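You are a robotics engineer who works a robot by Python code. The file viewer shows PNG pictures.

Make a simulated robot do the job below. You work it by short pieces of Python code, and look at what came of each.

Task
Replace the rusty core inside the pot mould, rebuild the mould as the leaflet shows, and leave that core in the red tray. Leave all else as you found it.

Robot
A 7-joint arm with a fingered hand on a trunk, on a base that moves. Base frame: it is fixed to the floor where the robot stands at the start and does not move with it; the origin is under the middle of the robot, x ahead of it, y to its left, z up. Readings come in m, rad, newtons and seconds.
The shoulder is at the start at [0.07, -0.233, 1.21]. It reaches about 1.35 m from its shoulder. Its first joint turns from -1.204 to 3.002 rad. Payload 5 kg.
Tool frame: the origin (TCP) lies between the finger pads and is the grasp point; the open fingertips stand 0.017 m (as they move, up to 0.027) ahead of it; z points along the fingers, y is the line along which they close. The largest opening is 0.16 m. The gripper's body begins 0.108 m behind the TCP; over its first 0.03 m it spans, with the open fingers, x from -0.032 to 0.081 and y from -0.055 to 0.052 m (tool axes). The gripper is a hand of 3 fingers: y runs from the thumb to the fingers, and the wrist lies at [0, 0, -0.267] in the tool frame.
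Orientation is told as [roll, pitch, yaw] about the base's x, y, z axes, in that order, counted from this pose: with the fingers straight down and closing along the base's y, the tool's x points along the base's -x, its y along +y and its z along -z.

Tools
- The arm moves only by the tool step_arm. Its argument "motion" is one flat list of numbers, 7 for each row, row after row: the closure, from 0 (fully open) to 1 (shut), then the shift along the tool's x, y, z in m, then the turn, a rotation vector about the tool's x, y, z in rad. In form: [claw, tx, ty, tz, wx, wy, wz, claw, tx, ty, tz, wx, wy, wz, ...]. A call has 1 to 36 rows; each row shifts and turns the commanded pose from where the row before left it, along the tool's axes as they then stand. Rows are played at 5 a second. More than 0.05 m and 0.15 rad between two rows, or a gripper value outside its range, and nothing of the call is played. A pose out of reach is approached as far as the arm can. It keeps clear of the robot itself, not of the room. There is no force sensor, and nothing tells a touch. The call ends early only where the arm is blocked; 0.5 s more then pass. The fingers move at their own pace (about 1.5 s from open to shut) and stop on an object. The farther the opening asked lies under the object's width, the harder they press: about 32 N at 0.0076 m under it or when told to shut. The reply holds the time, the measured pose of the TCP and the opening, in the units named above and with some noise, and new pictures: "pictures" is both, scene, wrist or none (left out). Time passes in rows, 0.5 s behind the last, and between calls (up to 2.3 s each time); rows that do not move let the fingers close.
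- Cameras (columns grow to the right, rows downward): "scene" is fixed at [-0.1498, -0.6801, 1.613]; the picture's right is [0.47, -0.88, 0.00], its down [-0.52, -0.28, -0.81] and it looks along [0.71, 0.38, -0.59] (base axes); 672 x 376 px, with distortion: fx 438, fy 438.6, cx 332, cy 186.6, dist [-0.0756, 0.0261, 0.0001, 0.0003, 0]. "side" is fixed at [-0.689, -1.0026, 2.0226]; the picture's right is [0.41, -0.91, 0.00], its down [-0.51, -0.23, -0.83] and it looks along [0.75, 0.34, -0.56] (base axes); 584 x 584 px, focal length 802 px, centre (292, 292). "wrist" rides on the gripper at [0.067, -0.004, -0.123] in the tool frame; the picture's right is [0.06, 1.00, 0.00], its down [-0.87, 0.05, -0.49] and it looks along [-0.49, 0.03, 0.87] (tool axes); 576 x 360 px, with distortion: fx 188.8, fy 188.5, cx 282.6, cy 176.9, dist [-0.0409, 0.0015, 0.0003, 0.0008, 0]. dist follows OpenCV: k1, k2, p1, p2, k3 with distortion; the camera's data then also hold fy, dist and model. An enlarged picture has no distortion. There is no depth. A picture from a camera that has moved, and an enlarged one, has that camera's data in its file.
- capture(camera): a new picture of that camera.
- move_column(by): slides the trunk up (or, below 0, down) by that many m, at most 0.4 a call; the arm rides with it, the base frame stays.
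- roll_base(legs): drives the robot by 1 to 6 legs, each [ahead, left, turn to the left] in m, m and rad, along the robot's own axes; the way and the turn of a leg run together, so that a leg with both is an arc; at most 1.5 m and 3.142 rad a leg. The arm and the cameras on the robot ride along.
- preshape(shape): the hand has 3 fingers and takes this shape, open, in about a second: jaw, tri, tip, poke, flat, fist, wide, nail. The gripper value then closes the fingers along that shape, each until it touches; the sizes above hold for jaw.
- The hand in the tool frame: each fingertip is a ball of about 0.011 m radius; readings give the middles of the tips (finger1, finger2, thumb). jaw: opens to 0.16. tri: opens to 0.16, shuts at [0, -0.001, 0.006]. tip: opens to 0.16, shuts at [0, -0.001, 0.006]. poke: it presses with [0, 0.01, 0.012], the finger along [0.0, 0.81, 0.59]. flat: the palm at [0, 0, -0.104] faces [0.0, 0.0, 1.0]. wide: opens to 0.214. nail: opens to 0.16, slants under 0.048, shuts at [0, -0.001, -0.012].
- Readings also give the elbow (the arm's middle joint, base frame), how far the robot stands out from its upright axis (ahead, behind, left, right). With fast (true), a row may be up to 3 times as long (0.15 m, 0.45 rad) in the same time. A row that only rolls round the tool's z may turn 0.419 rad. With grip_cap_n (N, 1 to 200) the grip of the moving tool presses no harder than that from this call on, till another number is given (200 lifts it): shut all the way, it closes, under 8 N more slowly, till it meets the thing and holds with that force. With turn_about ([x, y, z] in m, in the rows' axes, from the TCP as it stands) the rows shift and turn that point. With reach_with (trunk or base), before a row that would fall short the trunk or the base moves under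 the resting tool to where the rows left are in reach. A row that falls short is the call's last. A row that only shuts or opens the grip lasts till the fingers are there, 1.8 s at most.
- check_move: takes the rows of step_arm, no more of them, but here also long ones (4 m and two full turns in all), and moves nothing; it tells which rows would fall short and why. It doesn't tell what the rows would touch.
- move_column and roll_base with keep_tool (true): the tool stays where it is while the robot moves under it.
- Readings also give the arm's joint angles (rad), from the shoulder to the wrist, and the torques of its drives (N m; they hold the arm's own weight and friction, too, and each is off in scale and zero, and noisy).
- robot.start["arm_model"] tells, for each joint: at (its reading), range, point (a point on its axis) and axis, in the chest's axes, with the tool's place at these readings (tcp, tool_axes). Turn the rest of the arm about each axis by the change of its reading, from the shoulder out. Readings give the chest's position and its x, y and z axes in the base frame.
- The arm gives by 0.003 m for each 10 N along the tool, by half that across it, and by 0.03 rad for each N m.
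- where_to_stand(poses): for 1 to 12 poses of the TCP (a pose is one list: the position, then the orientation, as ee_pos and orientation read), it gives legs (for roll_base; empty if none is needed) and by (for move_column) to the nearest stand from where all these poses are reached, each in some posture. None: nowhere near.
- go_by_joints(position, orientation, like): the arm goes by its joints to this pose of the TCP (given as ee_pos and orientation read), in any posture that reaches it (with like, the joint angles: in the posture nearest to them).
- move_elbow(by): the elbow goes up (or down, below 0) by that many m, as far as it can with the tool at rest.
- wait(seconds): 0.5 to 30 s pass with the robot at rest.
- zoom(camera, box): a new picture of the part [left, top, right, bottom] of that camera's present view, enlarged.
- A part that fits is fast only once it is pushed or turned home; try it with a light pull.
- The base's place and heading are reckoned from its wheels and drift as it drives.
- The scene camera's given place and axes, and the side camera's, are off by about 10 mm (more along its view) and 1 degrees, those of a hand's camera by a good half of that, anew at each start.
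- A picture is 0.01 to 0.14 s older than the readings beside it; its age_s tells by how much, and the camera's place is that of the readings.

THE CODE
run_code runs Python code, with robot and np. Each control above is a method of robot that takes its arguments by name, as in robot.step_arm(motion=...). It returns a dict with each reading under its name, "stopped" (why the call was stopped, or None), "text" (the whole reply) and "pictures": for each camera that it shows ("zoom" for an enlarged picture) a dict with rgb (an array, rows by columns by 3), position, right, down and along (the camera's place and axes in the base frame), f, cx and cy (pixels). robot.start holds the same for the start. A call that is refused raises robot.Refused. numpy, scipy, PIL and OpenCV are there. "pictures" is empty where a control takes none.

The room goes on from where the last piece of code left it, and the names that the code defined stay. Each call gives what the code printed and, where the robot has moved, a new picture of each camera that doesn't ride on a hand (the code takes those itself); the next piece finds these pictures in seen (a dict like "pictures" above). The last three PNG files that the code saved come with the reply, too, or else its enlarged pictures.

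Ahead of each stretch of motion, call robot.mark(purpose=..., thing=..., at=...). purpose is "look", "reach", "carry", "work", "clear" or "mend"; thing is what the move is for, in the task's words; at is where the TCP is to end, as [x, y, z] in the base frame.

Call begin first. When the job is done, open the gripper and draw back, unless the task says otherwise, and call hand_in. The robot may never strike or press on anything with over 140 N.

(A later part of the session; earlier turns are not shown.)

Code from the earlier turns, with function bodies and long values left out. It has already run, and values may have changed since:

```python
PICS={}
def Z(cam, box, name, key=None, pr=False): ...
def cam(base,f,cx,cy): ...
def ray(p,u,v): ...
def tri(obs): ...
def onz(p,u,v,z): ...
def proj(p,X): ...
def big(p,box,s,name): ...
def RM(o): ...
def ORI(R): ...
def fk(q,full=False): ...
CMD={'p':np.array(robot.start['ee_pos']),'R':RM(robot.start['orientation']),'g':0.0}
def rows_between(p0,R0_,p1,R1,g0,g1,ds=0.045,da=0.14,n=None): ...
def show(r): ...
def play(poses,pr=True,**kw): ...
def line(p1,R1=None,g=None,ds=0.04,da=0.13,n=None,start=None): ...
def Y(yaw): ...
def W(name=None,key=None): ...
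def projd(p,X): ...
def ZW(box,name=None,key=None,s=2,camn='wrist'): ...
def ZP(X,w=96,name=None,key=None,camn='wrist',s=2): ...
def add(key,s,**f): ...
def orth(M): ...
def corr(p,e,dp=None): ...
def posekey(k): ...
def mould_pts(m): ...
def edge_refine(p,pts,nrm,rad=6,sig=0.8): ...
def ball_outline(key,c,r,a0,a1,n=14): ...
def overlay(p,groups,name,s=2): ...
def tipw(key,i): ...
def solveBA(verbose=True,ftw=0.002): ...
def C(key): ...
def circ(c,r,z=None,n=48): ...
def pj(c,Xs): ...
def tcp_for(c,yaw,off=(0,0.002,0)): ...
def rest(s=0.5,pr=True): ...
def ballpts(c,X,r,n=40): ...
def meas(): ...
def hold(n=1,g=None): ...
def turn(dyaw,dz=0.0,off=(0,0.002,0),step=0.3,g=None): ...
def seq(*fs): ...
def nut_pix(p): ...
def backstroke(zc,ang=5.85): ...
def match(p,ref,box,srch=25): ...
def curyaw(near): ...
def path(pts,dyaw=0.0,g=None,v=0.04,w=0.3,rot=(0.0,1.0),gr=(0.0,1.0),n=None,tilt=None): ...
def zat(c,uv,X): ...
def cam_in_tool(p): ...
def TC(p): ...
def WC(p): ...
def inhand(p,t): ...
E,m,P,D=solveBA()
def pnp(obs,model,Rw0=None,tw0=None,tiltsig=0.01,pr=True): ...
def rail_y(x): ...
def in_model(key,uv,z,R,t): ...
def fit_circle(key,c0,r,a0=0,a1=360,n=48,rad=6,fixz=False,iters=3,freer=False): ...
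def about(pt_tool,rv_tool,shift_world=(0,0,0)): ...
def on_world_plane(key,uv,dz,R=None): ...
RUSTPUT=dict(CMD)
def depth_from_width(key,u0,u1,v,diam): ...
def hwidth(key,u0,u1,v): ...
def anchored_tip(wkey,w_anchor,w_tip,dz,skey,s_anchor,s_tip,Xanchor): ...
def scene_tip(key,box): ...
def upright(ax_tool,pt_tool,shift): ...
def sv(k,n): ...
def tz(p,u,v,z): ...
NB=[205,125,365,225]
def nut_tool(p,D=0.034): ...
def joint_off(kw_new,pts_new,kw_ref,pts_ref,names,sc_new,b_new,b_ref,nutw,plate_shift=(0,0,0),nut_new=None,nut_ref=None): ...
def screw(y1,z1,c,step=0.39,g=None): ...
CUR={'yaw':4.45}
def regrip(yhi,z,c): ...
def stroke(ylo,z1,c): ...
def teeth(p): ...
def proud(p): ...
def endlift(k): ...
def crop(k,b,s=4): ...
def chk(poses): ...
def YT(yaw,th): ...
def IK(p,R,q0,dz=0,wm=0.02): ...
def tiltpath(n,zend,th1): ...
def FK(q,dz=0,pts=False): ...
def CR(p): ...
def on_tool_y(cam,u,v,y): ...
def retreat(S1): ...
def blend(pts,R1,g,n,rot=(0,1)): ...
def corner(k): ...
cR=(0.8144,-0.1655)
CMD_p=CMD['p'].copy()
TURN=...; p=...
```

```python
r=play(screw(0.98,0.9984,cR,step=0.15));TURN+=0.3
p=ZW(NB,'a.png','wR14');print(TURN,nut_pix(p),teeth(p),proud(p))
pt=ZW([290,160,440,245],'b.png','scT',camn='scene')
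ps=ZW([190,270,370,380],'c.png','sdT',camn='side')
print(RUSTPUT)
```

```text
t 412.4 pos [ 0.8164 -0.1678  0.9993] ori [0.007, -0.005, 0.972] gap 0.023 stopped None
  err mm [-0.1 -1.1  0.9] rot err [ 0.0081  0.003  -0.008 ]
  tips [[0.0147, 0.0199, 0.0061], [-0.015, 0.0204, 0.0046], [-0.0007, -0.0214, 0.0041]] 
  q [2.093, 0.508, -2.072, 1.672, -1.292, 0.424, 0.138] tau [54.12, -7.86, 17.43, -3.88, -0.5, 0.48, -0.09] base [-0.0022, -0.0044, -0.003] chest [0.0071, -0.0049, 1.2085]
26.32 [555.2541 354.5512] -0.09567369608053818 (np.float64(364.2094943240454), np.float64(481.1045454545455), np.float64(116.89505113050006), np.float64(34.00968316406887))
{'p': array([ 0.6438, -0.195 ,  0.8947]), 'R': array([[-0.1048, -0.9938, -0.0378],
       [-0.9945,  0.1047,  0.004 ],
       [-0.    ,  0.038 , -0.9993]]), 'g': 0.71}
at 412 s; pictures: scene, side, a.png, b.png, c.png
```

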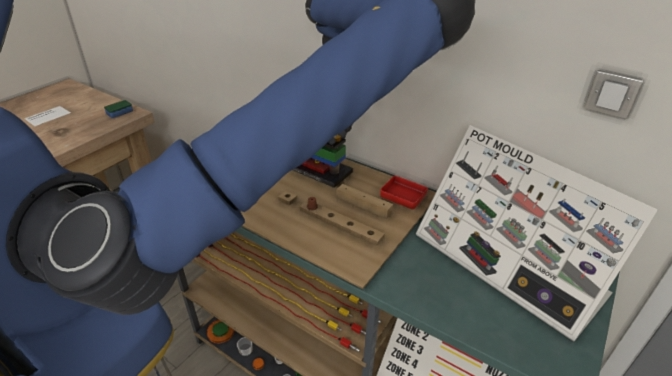

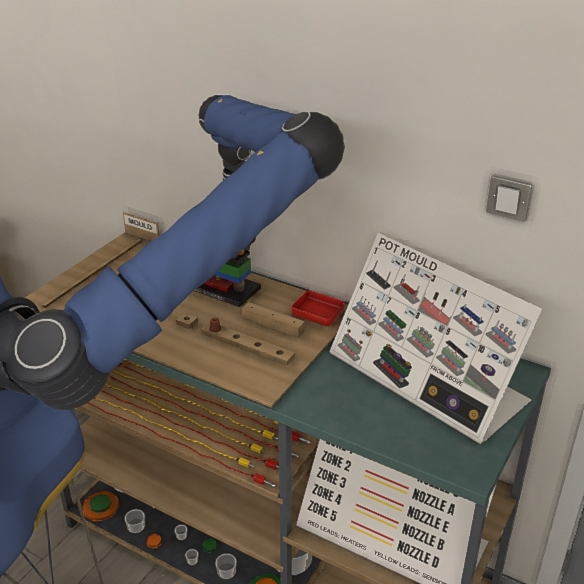

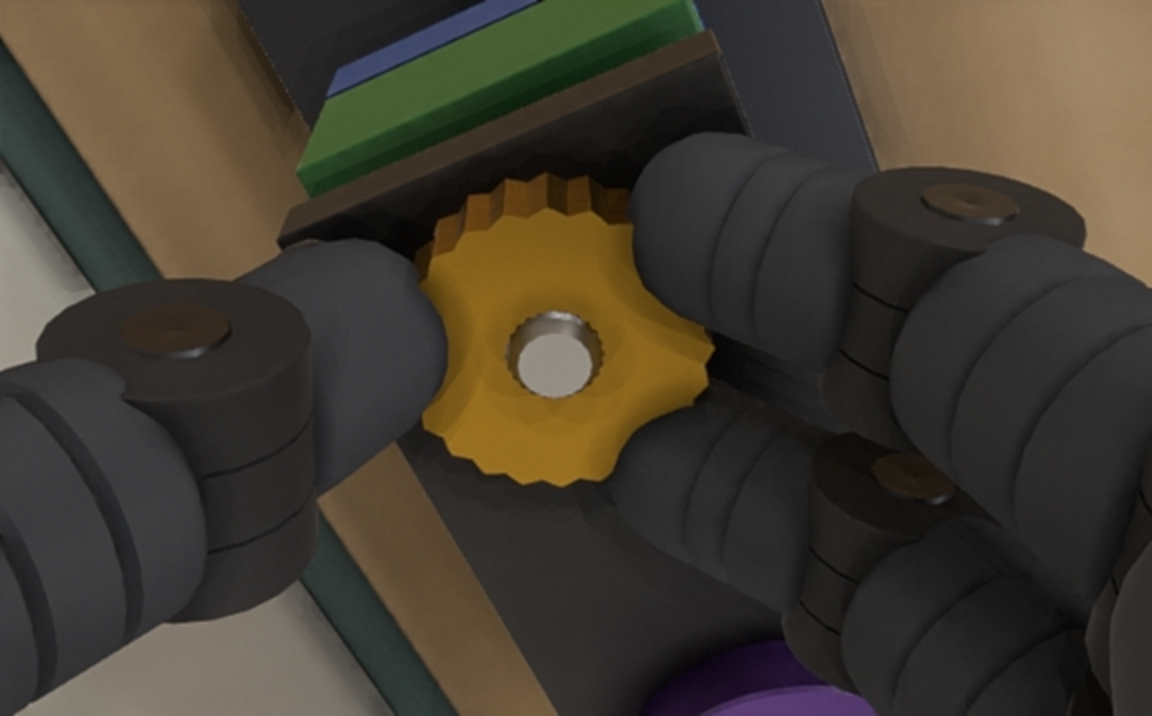

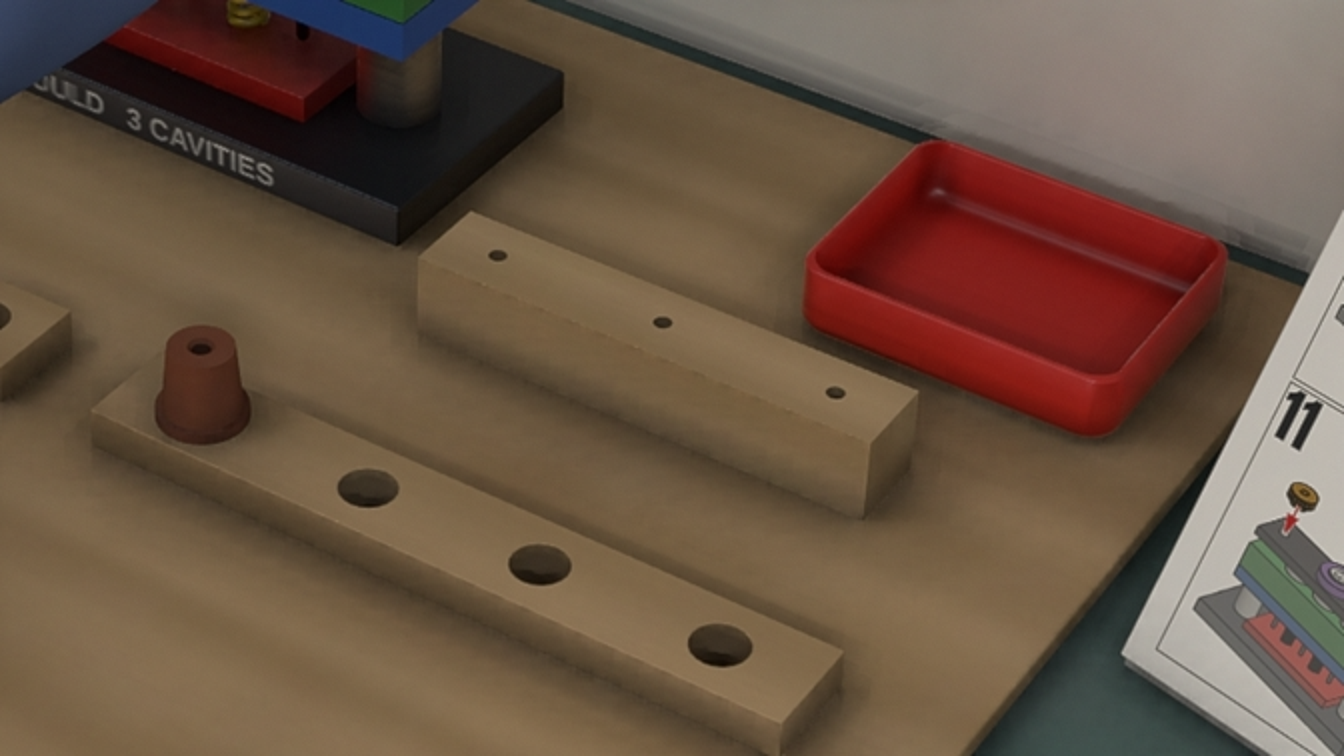

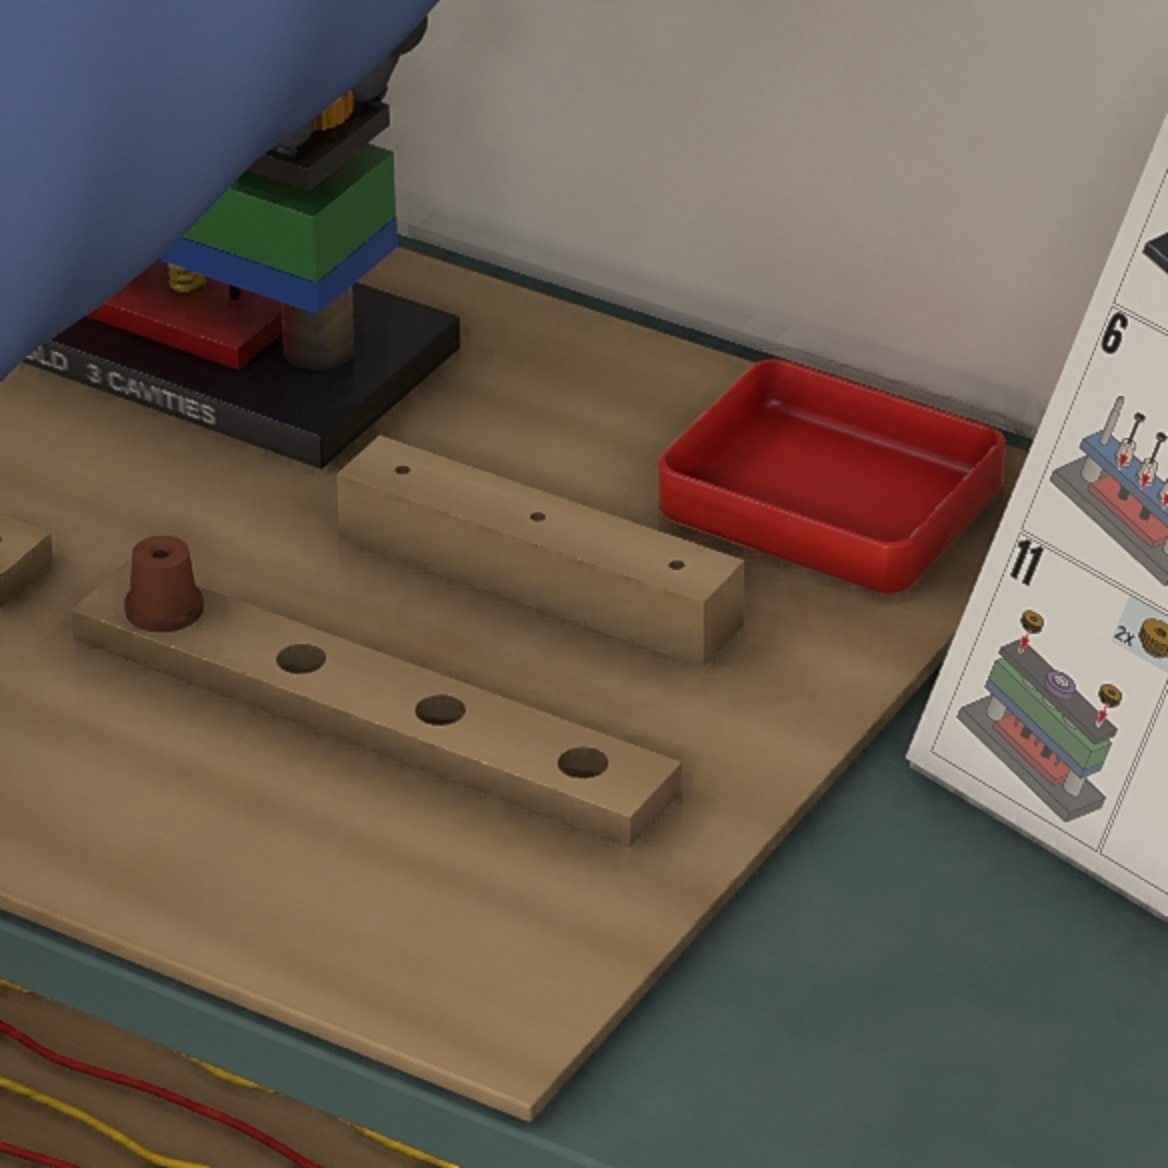

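```python
cs=corr(PICS['scT'],E['scene']);cd=corr(PICS['sdT'],E['side'])
for nm,c_,pts in (('scene',cs,[(800,265),(930,135),(1235,248),(1105,385)]),('side',cd,[(652,467),(768,355),(1012,437),(897,552)])):
    for z in (0.883,0.886):
        Q=np.array([onz(c_,u/2,v/2,z) for u,v in pts]);print(nm,z,Q[:,:2].round(4).tolist(),Q.mean(0),np.linalg.norm(Q[1]-Q[0]),np.linalg.norm(Q[2]-Q[1]))
print('bottom near right',onz(cs,1095/2,438/2,0.861),onz(cs,1100/2,377/2,0.884))
print('core',onz(cs,201/2,345/2,0.9006),onz(cd,161/2,553/2,0.9006))
print('leaflet bottom left',onz(cs,1127/2,665/2,0.855),onz(cd,910/2,765/2,0.855))
pl=ZW([400,100,560,260],'a.png','scL',camn='scene');pl2=ZW([310,210,450,370],'b.png','sdL',camn='side')
print([k for k in PICS if k.startswith('w')][-60:])
```

```text
scene 0.883 [[0.7863, -0.3229], [0.8737, -0.3319], [0.8613, -0.44], [0.7744, -0.4276]] [ 0.8239 -0.3806  0.883 ] 0.08786758268370314 0.10877527280089955
scene 0.886 [[0.7824, -0.3243], [0.8695, -0.3333], [0.8571, -0.4409], [0.7706, -0.4286]] [ 0.8199 -0.3818  0.886 ] 0.08750121137550239 0.10832172511267615
side 0.883 [[0.7853, -0.3226], [0.8735, -0.3327], [0.8599, -0.4401], [0.7725, -0.4281]] [ 0.8228 -0.3809  0.883 ] 0.0886921969968485 0.10832335224470133
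side 0.886 [[0.7814, -0.3244], [0.8693, -0.3344], [0.8558, -0.4416], [0.7687, -0.4296]] [ 0.8188 -0.3825  0.886 ] 0.08845798133029391 0.10803729521817046
bottom near right [ 0.776  -0.4266  0.861 ] [ 0.7761 -0.4253  0.884 ]
core [ 0.6404 -0.191   0.9006] [ 0.6394 -0.1919  0.9006]
leaflet bottom left [ 0.6894 -0.4679  0.855 ] [ 0.6898 -0.4675  0.855 ]
['w102a', 'w102b', 'w103', 'w103a', 'w104', 'w104a', 'w105a', 'w105', 'w106a', 'w106', 'w107a', 'w108a', 'w109a', 'w110a', 'w110b', 'w111a', 'w112a', 'w113a', 'w113', 'w114a', 'w115a', 'w115', 'w116', 'w116a', 'w117a', 'w117', 'w118a', 'w119a', 'w120a', 'w121a', 'w121', 'w122', 'w122a', 'w123a', 'w123', 'w124a', 'w125a', 'w126a', 'w126b', 'w127a', 'w127b', 'w127c', 'w127d', 'wR1', 'wR2', 'wR4', 'wR5', 'wR6a', 'wR7', 'wR7a', 'wR8', 'wR8a', 'wR9a', 'wR9', 'wR10a', 'wR11a', 'wR11', 'wR12', 'wR13', 'wR14']
at 412 s; pictures: a.png, b.png
```

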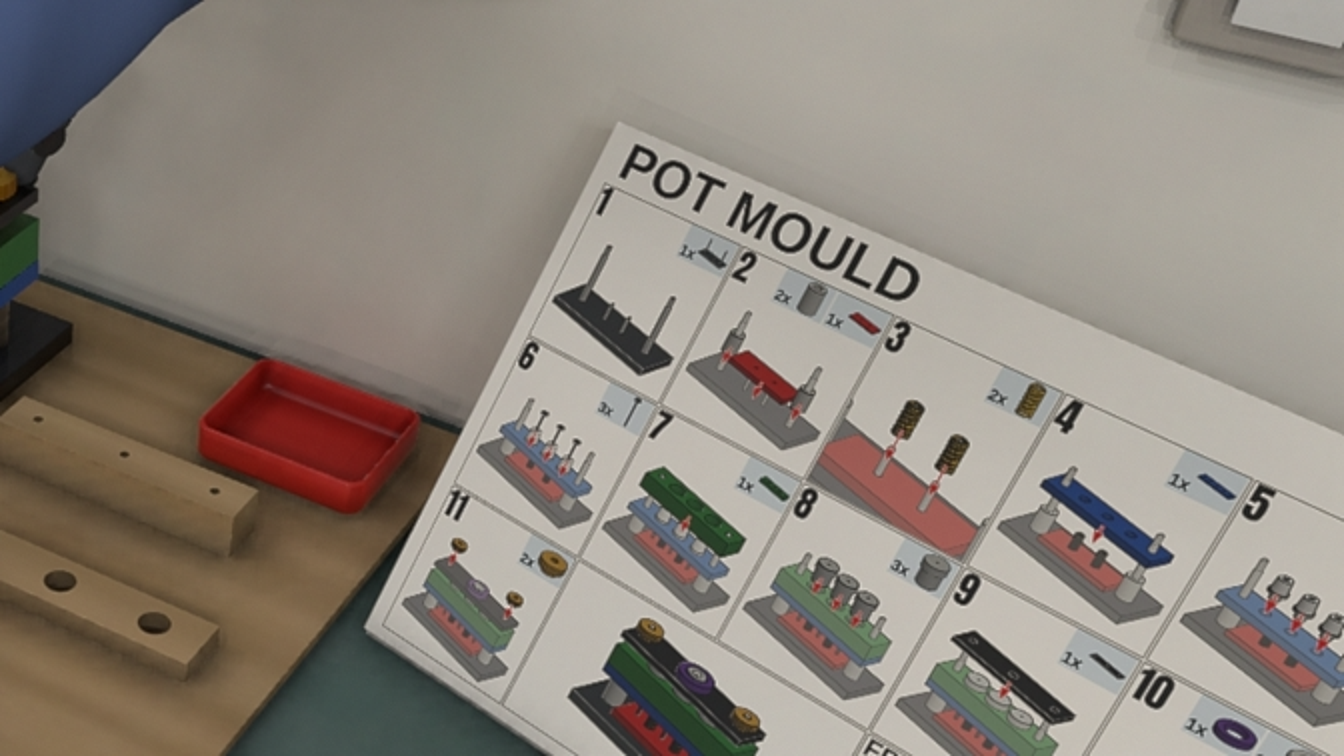

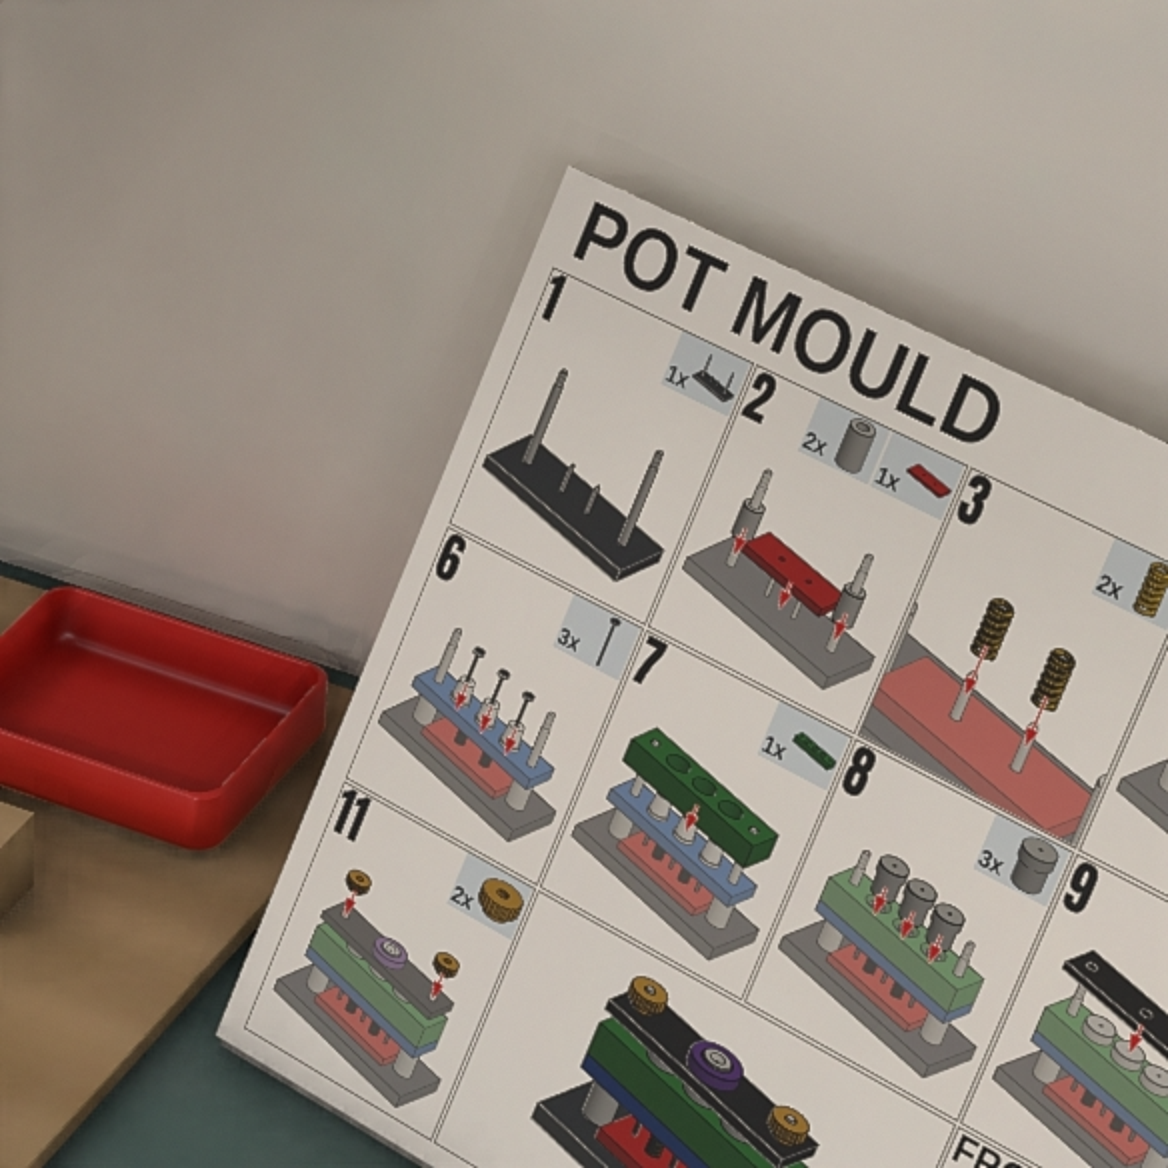

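```python
core=np.array([0.6404,-0.1915]);yg=-0.107
tc=core-Y(yg)[:2,1]*0.003
pl=path([(0.8165,-0.1667,1.035),(0.78,-0.176,1.055),(0.66,-0.192,1.05),(tc[0],tc[1],0.99),(tc[0],tc[1],0.935)],dyaw=yg-0.98,g=0.68,v=0.035,w=0.14,rot=(0.2,0.9))
print(len(pl));print(chk(pl))
for q in pl:print(q[0].round(3),end=' ')
```

```text
15
{'stopped': None, 'text': 'every row is in reach\nfingertips at the last pose, as now bent (base frame): [[0.626, -0.173, 0.93], [0.656, -0.176, 0.931], [0.636, -0.215, 0.932]]', 'every row is in reach': '', 'fingertips at the last pose, as now bent (base frame)': [[0.626, -0.173, 0.93], [0.656, -0.176, 0.931], [0.636, -0.215, 0.932]], 'pictures': {}}
[ 0.816 -0.167  1.008] [ 0.814 -0.167  1.022] [ 0.807 -0.169  1.038] [ 0.789 -0.173  1.048] [ 0.767 -0.177  1.052] [ 0.742 -0.181  1.053] [ 0.716 -0.185  1.052] [ 0.69  -0.188  1.049] [ 0.665 -0.191  1.039] [ 0.65  -0.193  1.02 ] [ 0.645 -0.194  0.997] [ 0.642 -0.194  0.976] [ 0.641 -0.194  0.959] [ 0.64  -0.194  0.945] [ 0.64  -0.194  0.935]
at 412 s; pictures: scene, side
```

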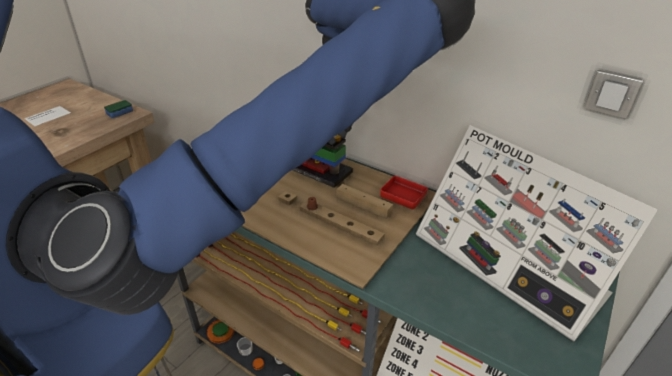

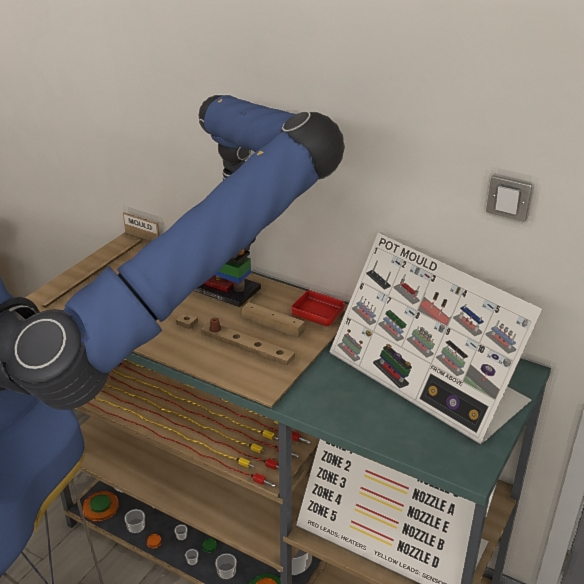

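```python
robot.mark(purpose='clear',thing='right brass nut',at=[0.8165,-0.1667,1.0])
p0=CMD['p'].copy();p0[2]=0.9995
play([(p0,CMD['R'],0.72),(p0,CMD['R'],0.72)],pr=False)
robot.mark(purpose='reach',thing='rusty core',at=[tc[0],tc[1],0.8945])
pl=path([(0.8165,-0.1667,1.035),(0.78,-0.176,1.055),(0.66,-0.192,1.05),(tc[0],tc[1],0.99),(tc[0],tc[1],0.932)],dyaw=yg-0.98,g=0.68,v=0.035,w=0.14,rot=(0.2,0.9))
r=play(pl);CUR['yaw']=yg
p=ZW([165,60,405,240],'a.png','wC1')
p2=ZW([275,100,345,150],'b.png','scE1',camn='scene')
p3=ZW([160,215,270,315],'c.png','sdE1',camn='side')
```

```text
t 416.7 pos [ 0.6382 -0.1939  0.9328] ori [0.0, -0.002, -0.113] gap 0.0521 stopped None
  err mm [-1.9  0.6  0.8] rot err [-0.0002 -0.002  -0.006 ]
  tips [[0.0144, 0.0364, 0.0052], [-0.0147, 0.0364, 0.0062], [0.0002, -0.0373, 0.0037]] 
  q [2.126, 0.681, -2.107, 2.154, -1.204, 0.253, 1.52] tau [45.52, -9.43, 15.19, -2.61, -0.1, -0.37, -0.18] base [-0.0022, -0.0044, -0.003] chest [0.0052, -0.0054, 1.2095]
at 417 s; pictures: scene, side, a.png, b.png, c.png
```

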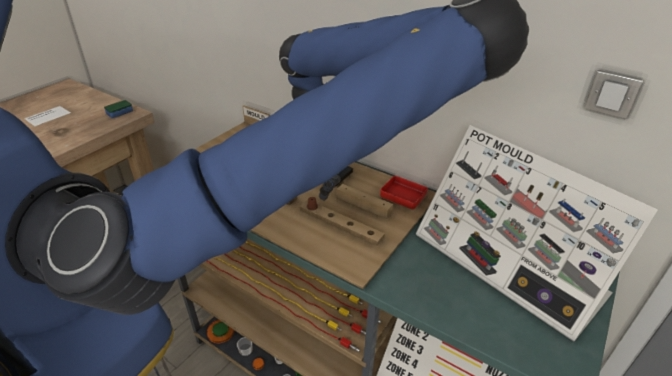

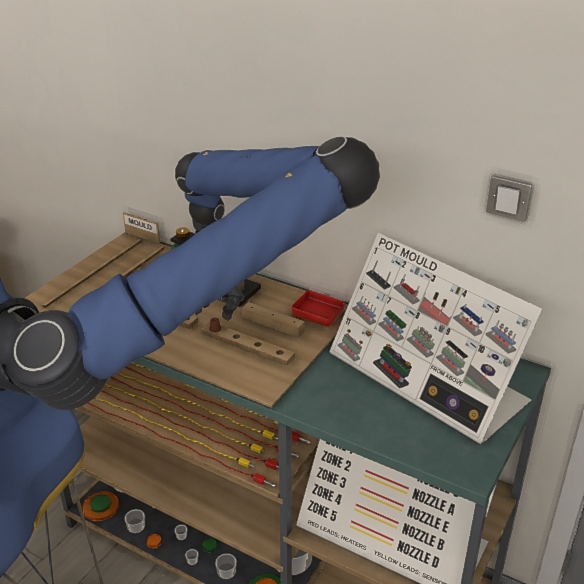

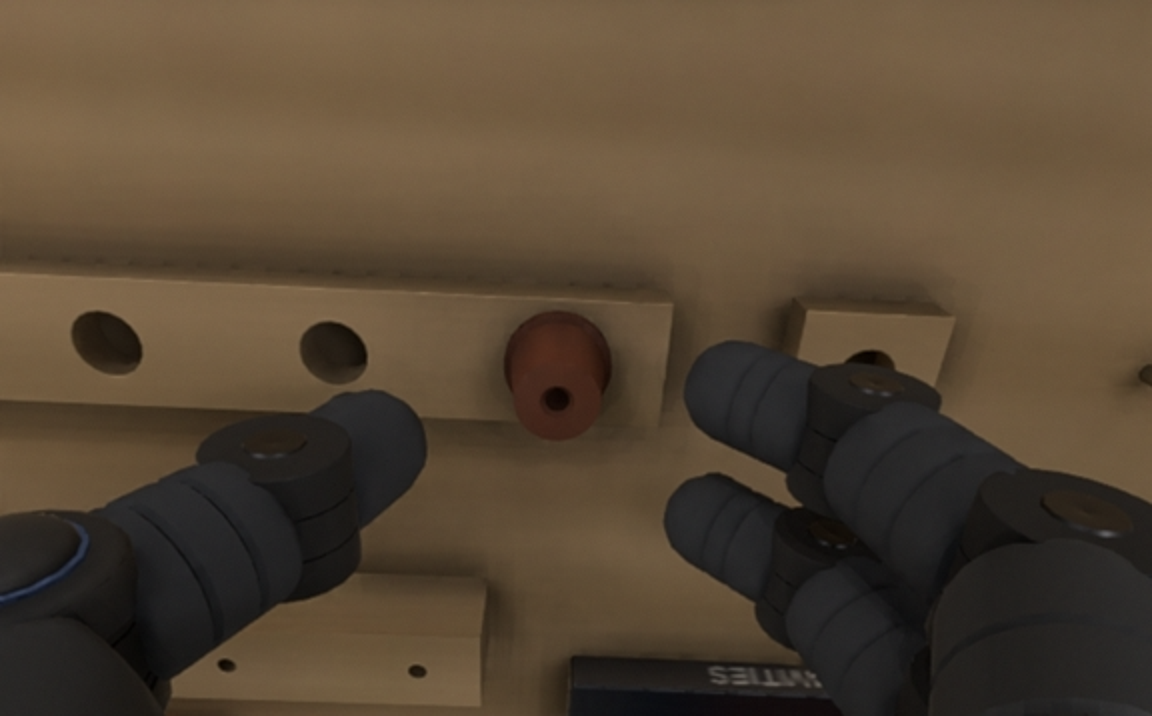

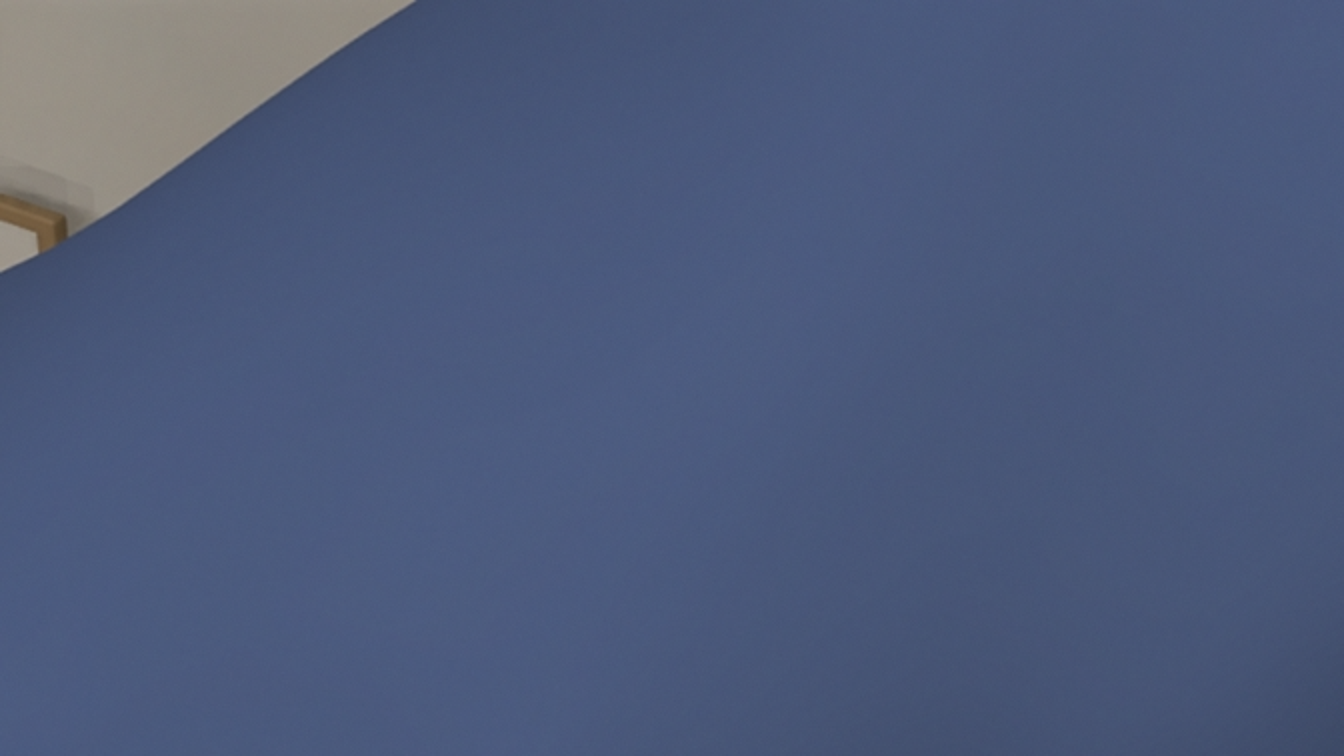

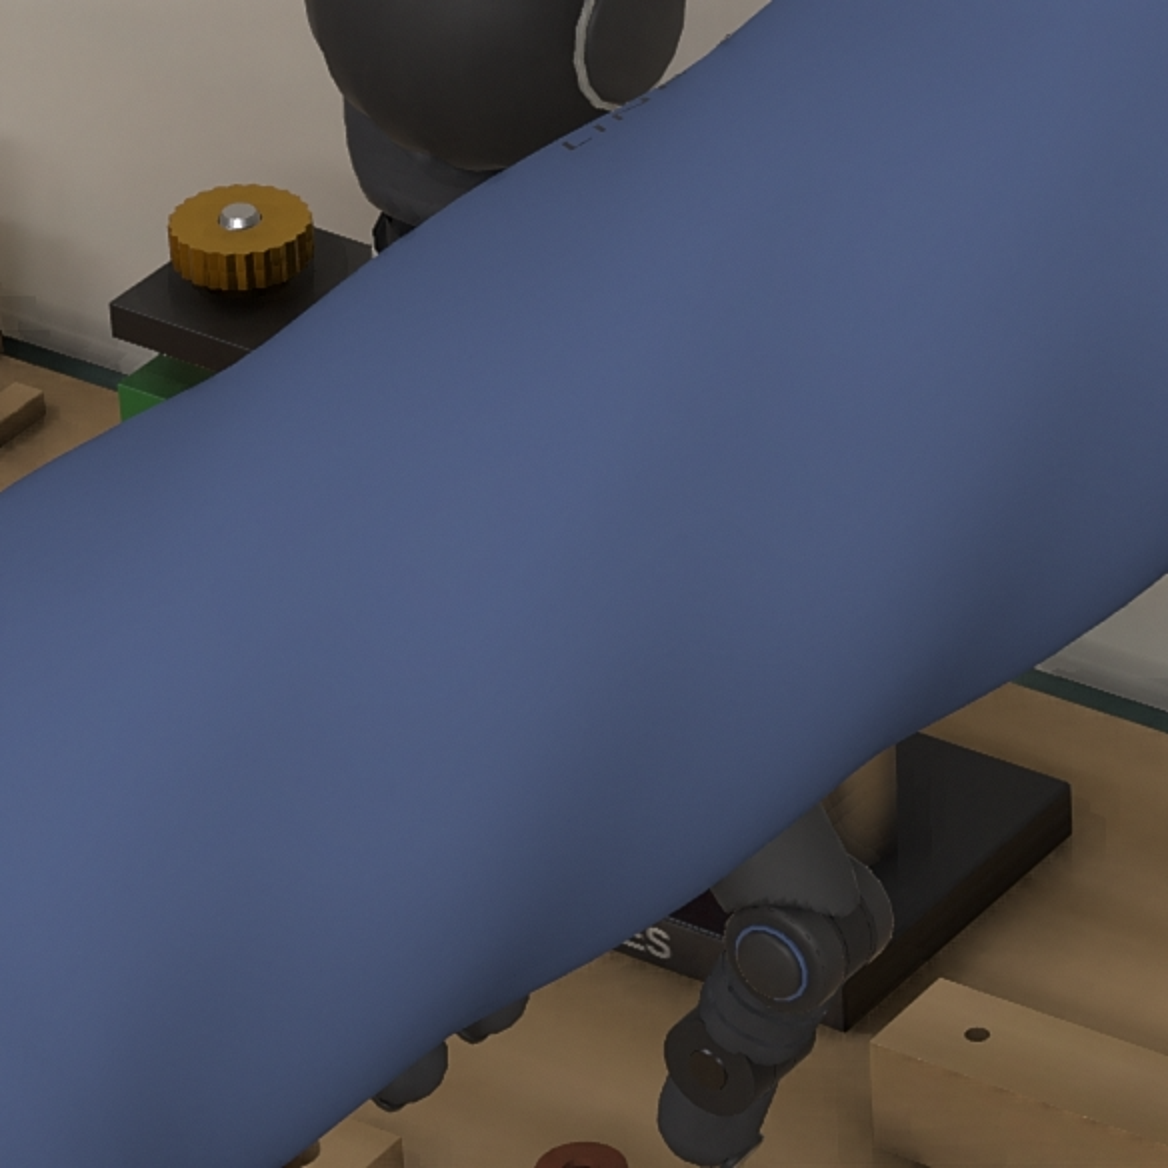

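```python
cw=onz(WC(p),556/2,399/2,0.9006);print(cw, tz(p,556,399,0.9328-0.9006))
print(r['text'])
cl=corr(PICS['scL'],E['scene']);dl=corr(PICS['sdL'],E['side'])
for z in (1.05,1.08,1.1,1.12):print(z,onz(cl,619/2,123/2,z),onz(dl,570/2,167/2,z))
```

```text
[ 0.6391 -0.1936  0.9006] [-0.0006  0.0004  0.0322]
time: 416.7
ee_pos: [0.6382, -0.1939, 0.9328]
orientation: [0.0, -0.002, -0.113]
finger_gap: 0.0521
shape: jaw
fingertips: [[0.0144, 0.0364, 0.0052], [-0.0147, 0.0364, 0.0062], [0.0002, -0.0373, 0.0037]]
joint angles: [2.126, 0.681, -2.107, 2.154, -1.204, 0.253, 1.52]
joint torques: [45.52, -9.43, 15.19, -2.61, -0.1, -0.37, -0.18]
elbow: [0.4679, -0.5612, 1.4353]
joints allow a turn about the tool's z of: [1.396, -4.538]
trunk travel left (down, up): [-0.6, 0.34]
robot x, y, heading: [-0.0022, -0.0044, -0.003]
stands out: [0.689, 0.28, 0.28, 0.662]
chest position: [0.0052, -0.0054, 1.2095]
chest axes: [[1.0, 0.0, -0.0044], [0.0001, 1.0, 0.004], [0.0044, -0.004, 1.0]]
1.05 [ 0.9618 -0.5007  1.05  ] [ 0.9403 -0.4859  1.05  ]
1.08 [ 0.9019 -0.5095  1.08  ] [ 0.8899 -0.5016  1.08  ]
1.1 [ 0.8619 -0.5154  1.1   ] [ 0.8563 -0.512   1.1   ]
1.12 [ 0.8219 -0.5212  1.12  ] [ 0.8227 -0.5224  1.12  ]
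at 417 s; pictures: none, as the robot has not moved
```

```python
pl=path([(0.6398,-0.1965,0.915),(0.6398,-0.1965,0.8940)],g=0.74,v=0.012)
r=play(pl)
p=ZW(NB,'a.png','wC2')
```

```text
t 418.0 pos [ 0.6379 -0.1957  0.8973] ori [0.0, -0.004, -0.113] gap 0.0401 stopped None
  err mm [-1.9  0.8  3.3] rot err [-0.0004 -0.004  -0.006 ]
  tips [[0.0153, 0.0315, 0.007], [-0.0149, 0.0313, 0.0065], [-0.0005, -0.0324, 0.0048]] 
  q [2.077, 0.679, -2.131, 2.154, -1.175, 0.192, 1.517] tau [46.08, -8.31, 16.27, -1.89, -0.12, -0.31, -0.23] base [-0.0022, -0.0044, -0.003] chest [0.0051, -0.0053, 1.2091]
at 418 s; pictures: scene, side, a.png
```

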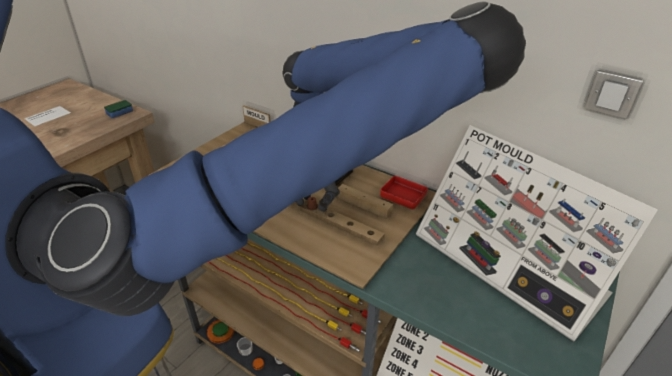

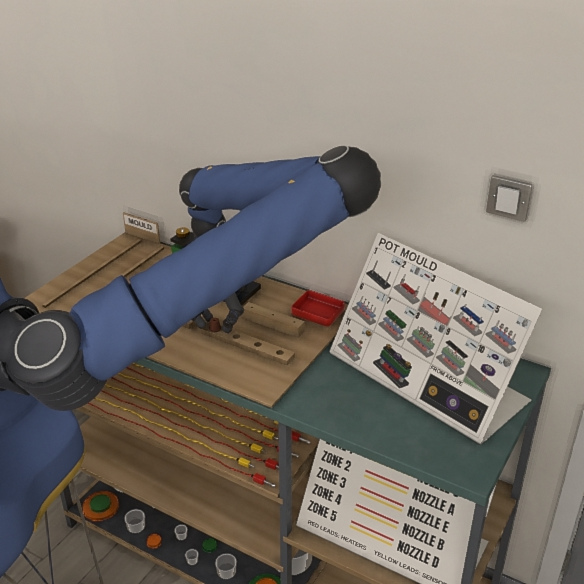

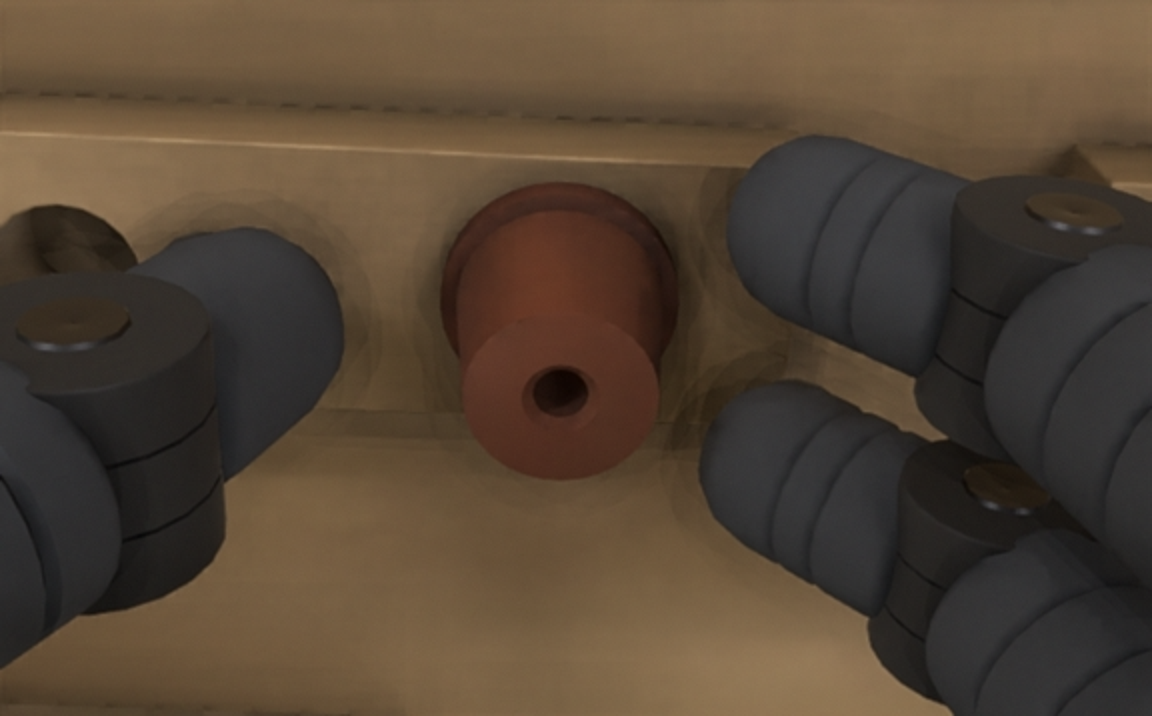

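```python
print(tz(p,560,396,0.8973-0.9006))
R=CMD['R']
r=play([(np.array([0.6404,-0.1965,0.8920]),R,0.78),(np.array([0.6404,-0.1965,0.8920]),R,0.80),(np.array([0.6404,-0.1965,0.8920]),R,1.0)],grip_cap_n=15)
p=ZW(NB,'a.png','wC3')
```

```text
[-0.0023  0.003  -0.0033]
t 420.5 pos [ 0.637  -0.1958  0.8932] ori [0.001, -0.002, -0.113] gap 0.0107 stopped None
  err mm [-3.4  0.7  1.2] rot err [ 0.0008 -0.0021 -0.006 ]
  tips [[0.015, 0.0146, 0.0059], [-0.0142, 0.0172, 0.0063], [-0.0004, -0.0162, 0.0039]] 
  q [2.072, 0.679, -2.133, 2.15, -1.175, 0.19, 1.513] tau [43.36, -8.99, 15.26, -3.09, -0.06, -0.61, -0.25] base [-0.0022, -0.0044, -0.003] chest [0.0047, -0.0052, 1.2092]
at 420 s; pictures: scene, side, a.png
```

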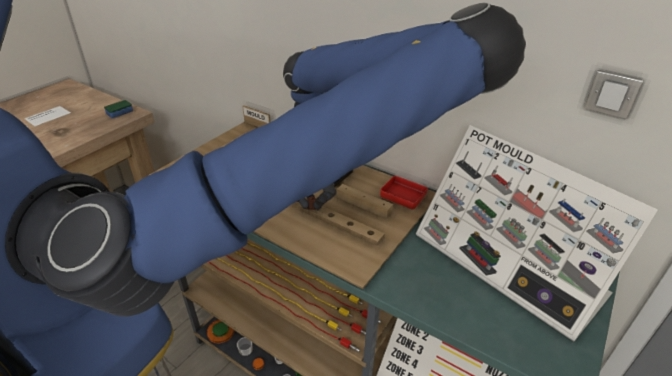

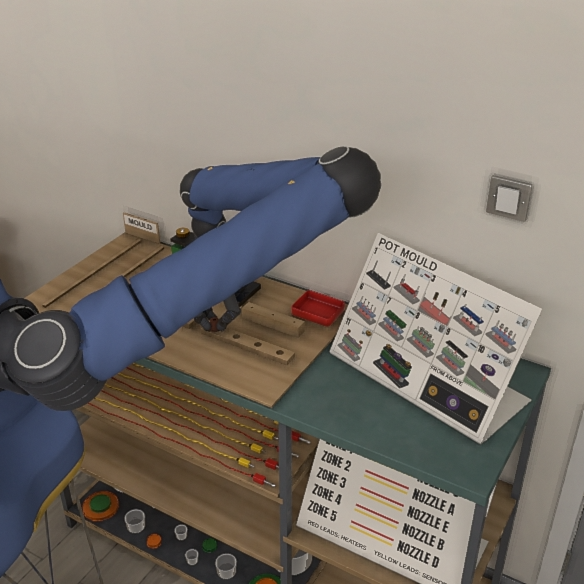

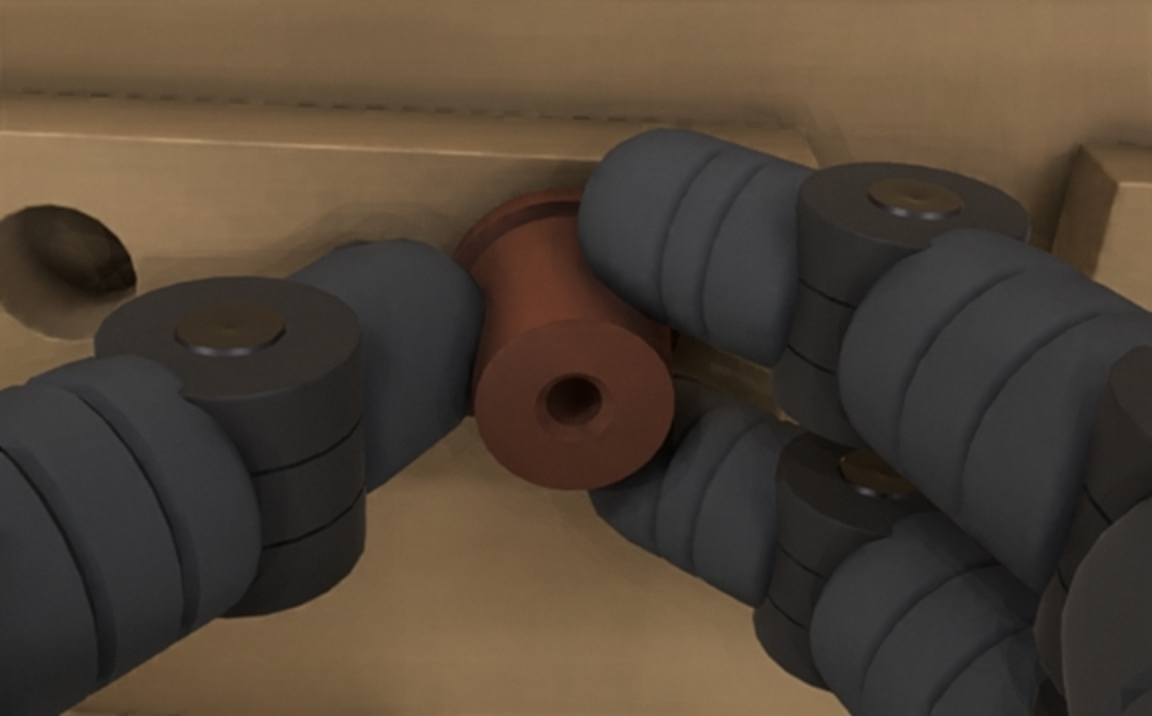

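```python
robot.mark(purpose='carry',thing='rusty core',at=[0.8225,-0.384,0.895])
r=play([(np.array([0.6404,-0.1965,z]),R,1.0) for z in (0.895,0.899,0.904,0.910,0.917)])
p=ZW(NB,'a.png','wC4')
p2=ZW([290,160,360,220],'b.png','scC4',camn='scene')
```

```text
t 421.9 pos [ 0.639  -0.1959  0.9175] ori [0.001, -0.004, -0.113] gap 0.0107 stopped None
  err mm [-1.4  0.6  0.5] rot err [ 0.0006 -0.0041 -0.006 ]
  tips [[0.015, 0.0146, 0.0059], [-0.0142, 0.0172, 0.0063], [-0.0004, -0.0162, 0.0039]] 
  q [2.105, 0.682, -2.121, 2.154, -1.19, 0.225, 1.515] tau [45.26, -10.35, 16.4, -2.89, -0.39, -0.1, -0.06] base [-0.0022, -0.0044, -0.003] chest [0.0048, -0.0051, 1.2107]
at 422 s; pictures: scene, side, a.png, b.png
```

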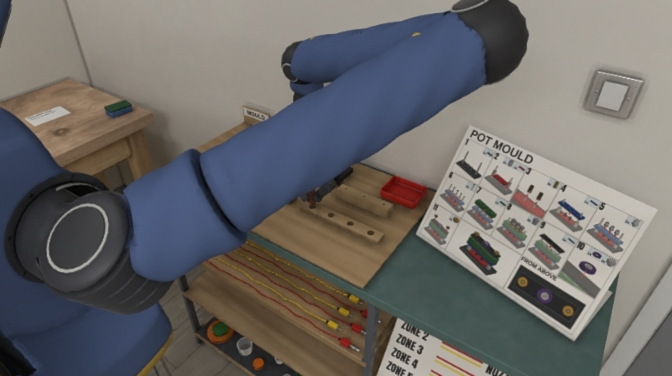

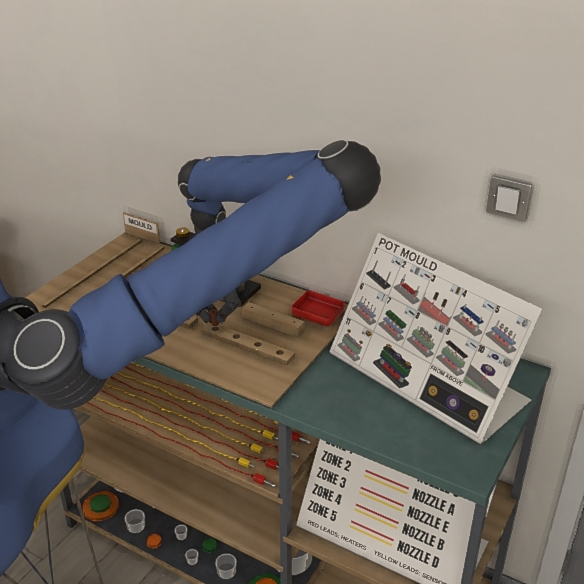

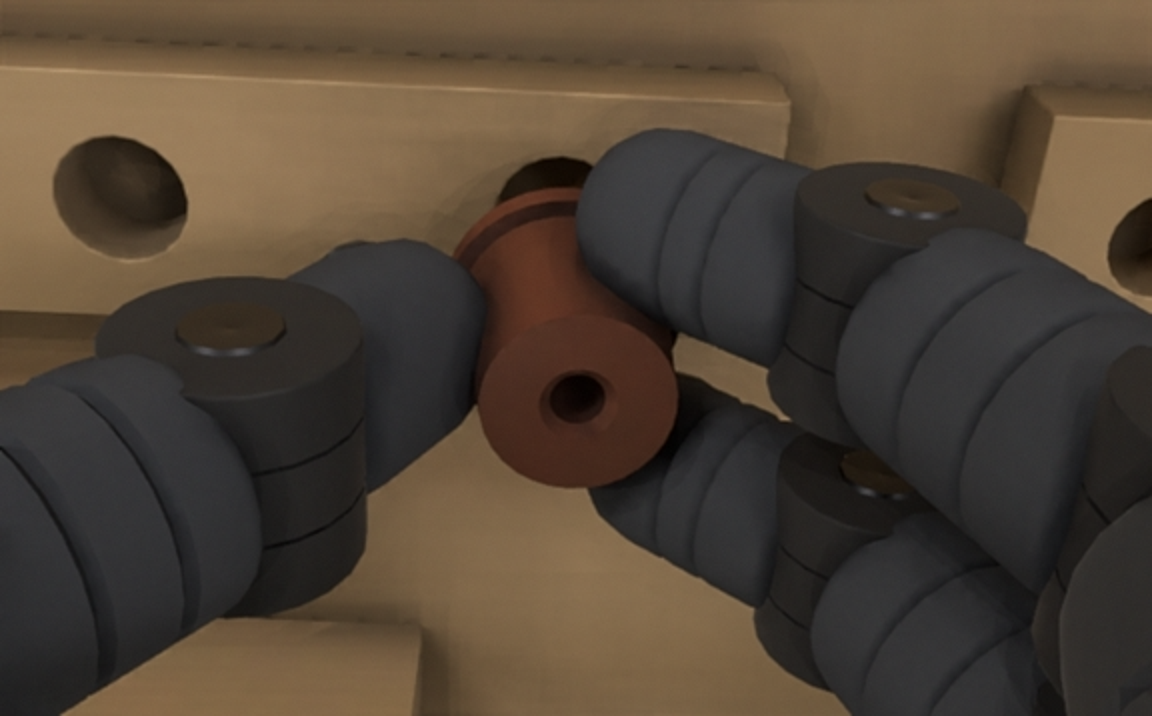

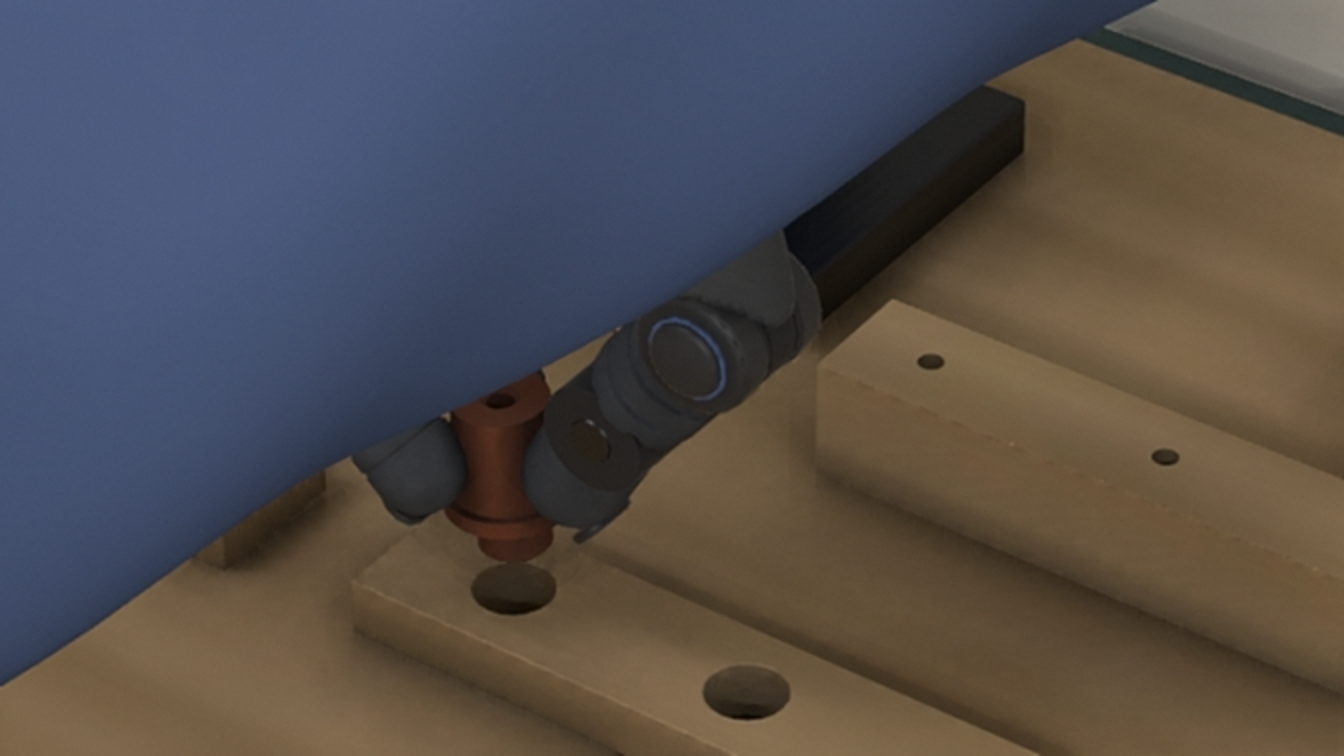

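```python
pl=path([(0.643,-0.205,0.955),(0.73,-0.33,0.968),(0.8225,-0.382,0.955),(0.8225,-0.382,0.912)],v=0.028,tilt=(0.055,-0.006,0),rot=(0.1,0.8))
print(len(pl),chk(pl)['text'])
r=play(pl)
p=ZW([165,60,405,240],'a.png','wC5')
p2=ZW([365,150,445,215],'b.png','scC5',camn='scene')
p3=ZW([260,250,370,340],'c.png','sdC5',camn='side')
```

```text
15 every row is in reach
fingertips at the last pose, as now bent (base frame): [[0.807, -0.366, 0.908], [0.837, -0.367, 0.908], [0.818, -0.399, 0.908]]
t 425.4 pos [ 0.8182 -0.3832  0.9128] ori [0.055, -0.008, -0.112] gap 0.0106 stopped None
  err mm [-4.3 -1.2  0.8] rot err [-0.0012 -0.0078 -0.005 ]
  tips [[0.015, 0.0137, 0.0061], [-0.0142, 0.0172, 0.0063], [-0.0004, -0.0162, 0.0039]] 
  q [2.079, 0.78, -2.255, 1.651, -1.18, 0.347, 0.934] tau [51.13, -14.02, 17.8, -3.93, 0.05, -0.36, -0.17] base [-0.0022, -0.0044, -0.003] chest [0.0048, -0.0062, 1.212]
at 425 s; pictures: scene, side, a.png, b.png, c.png
```

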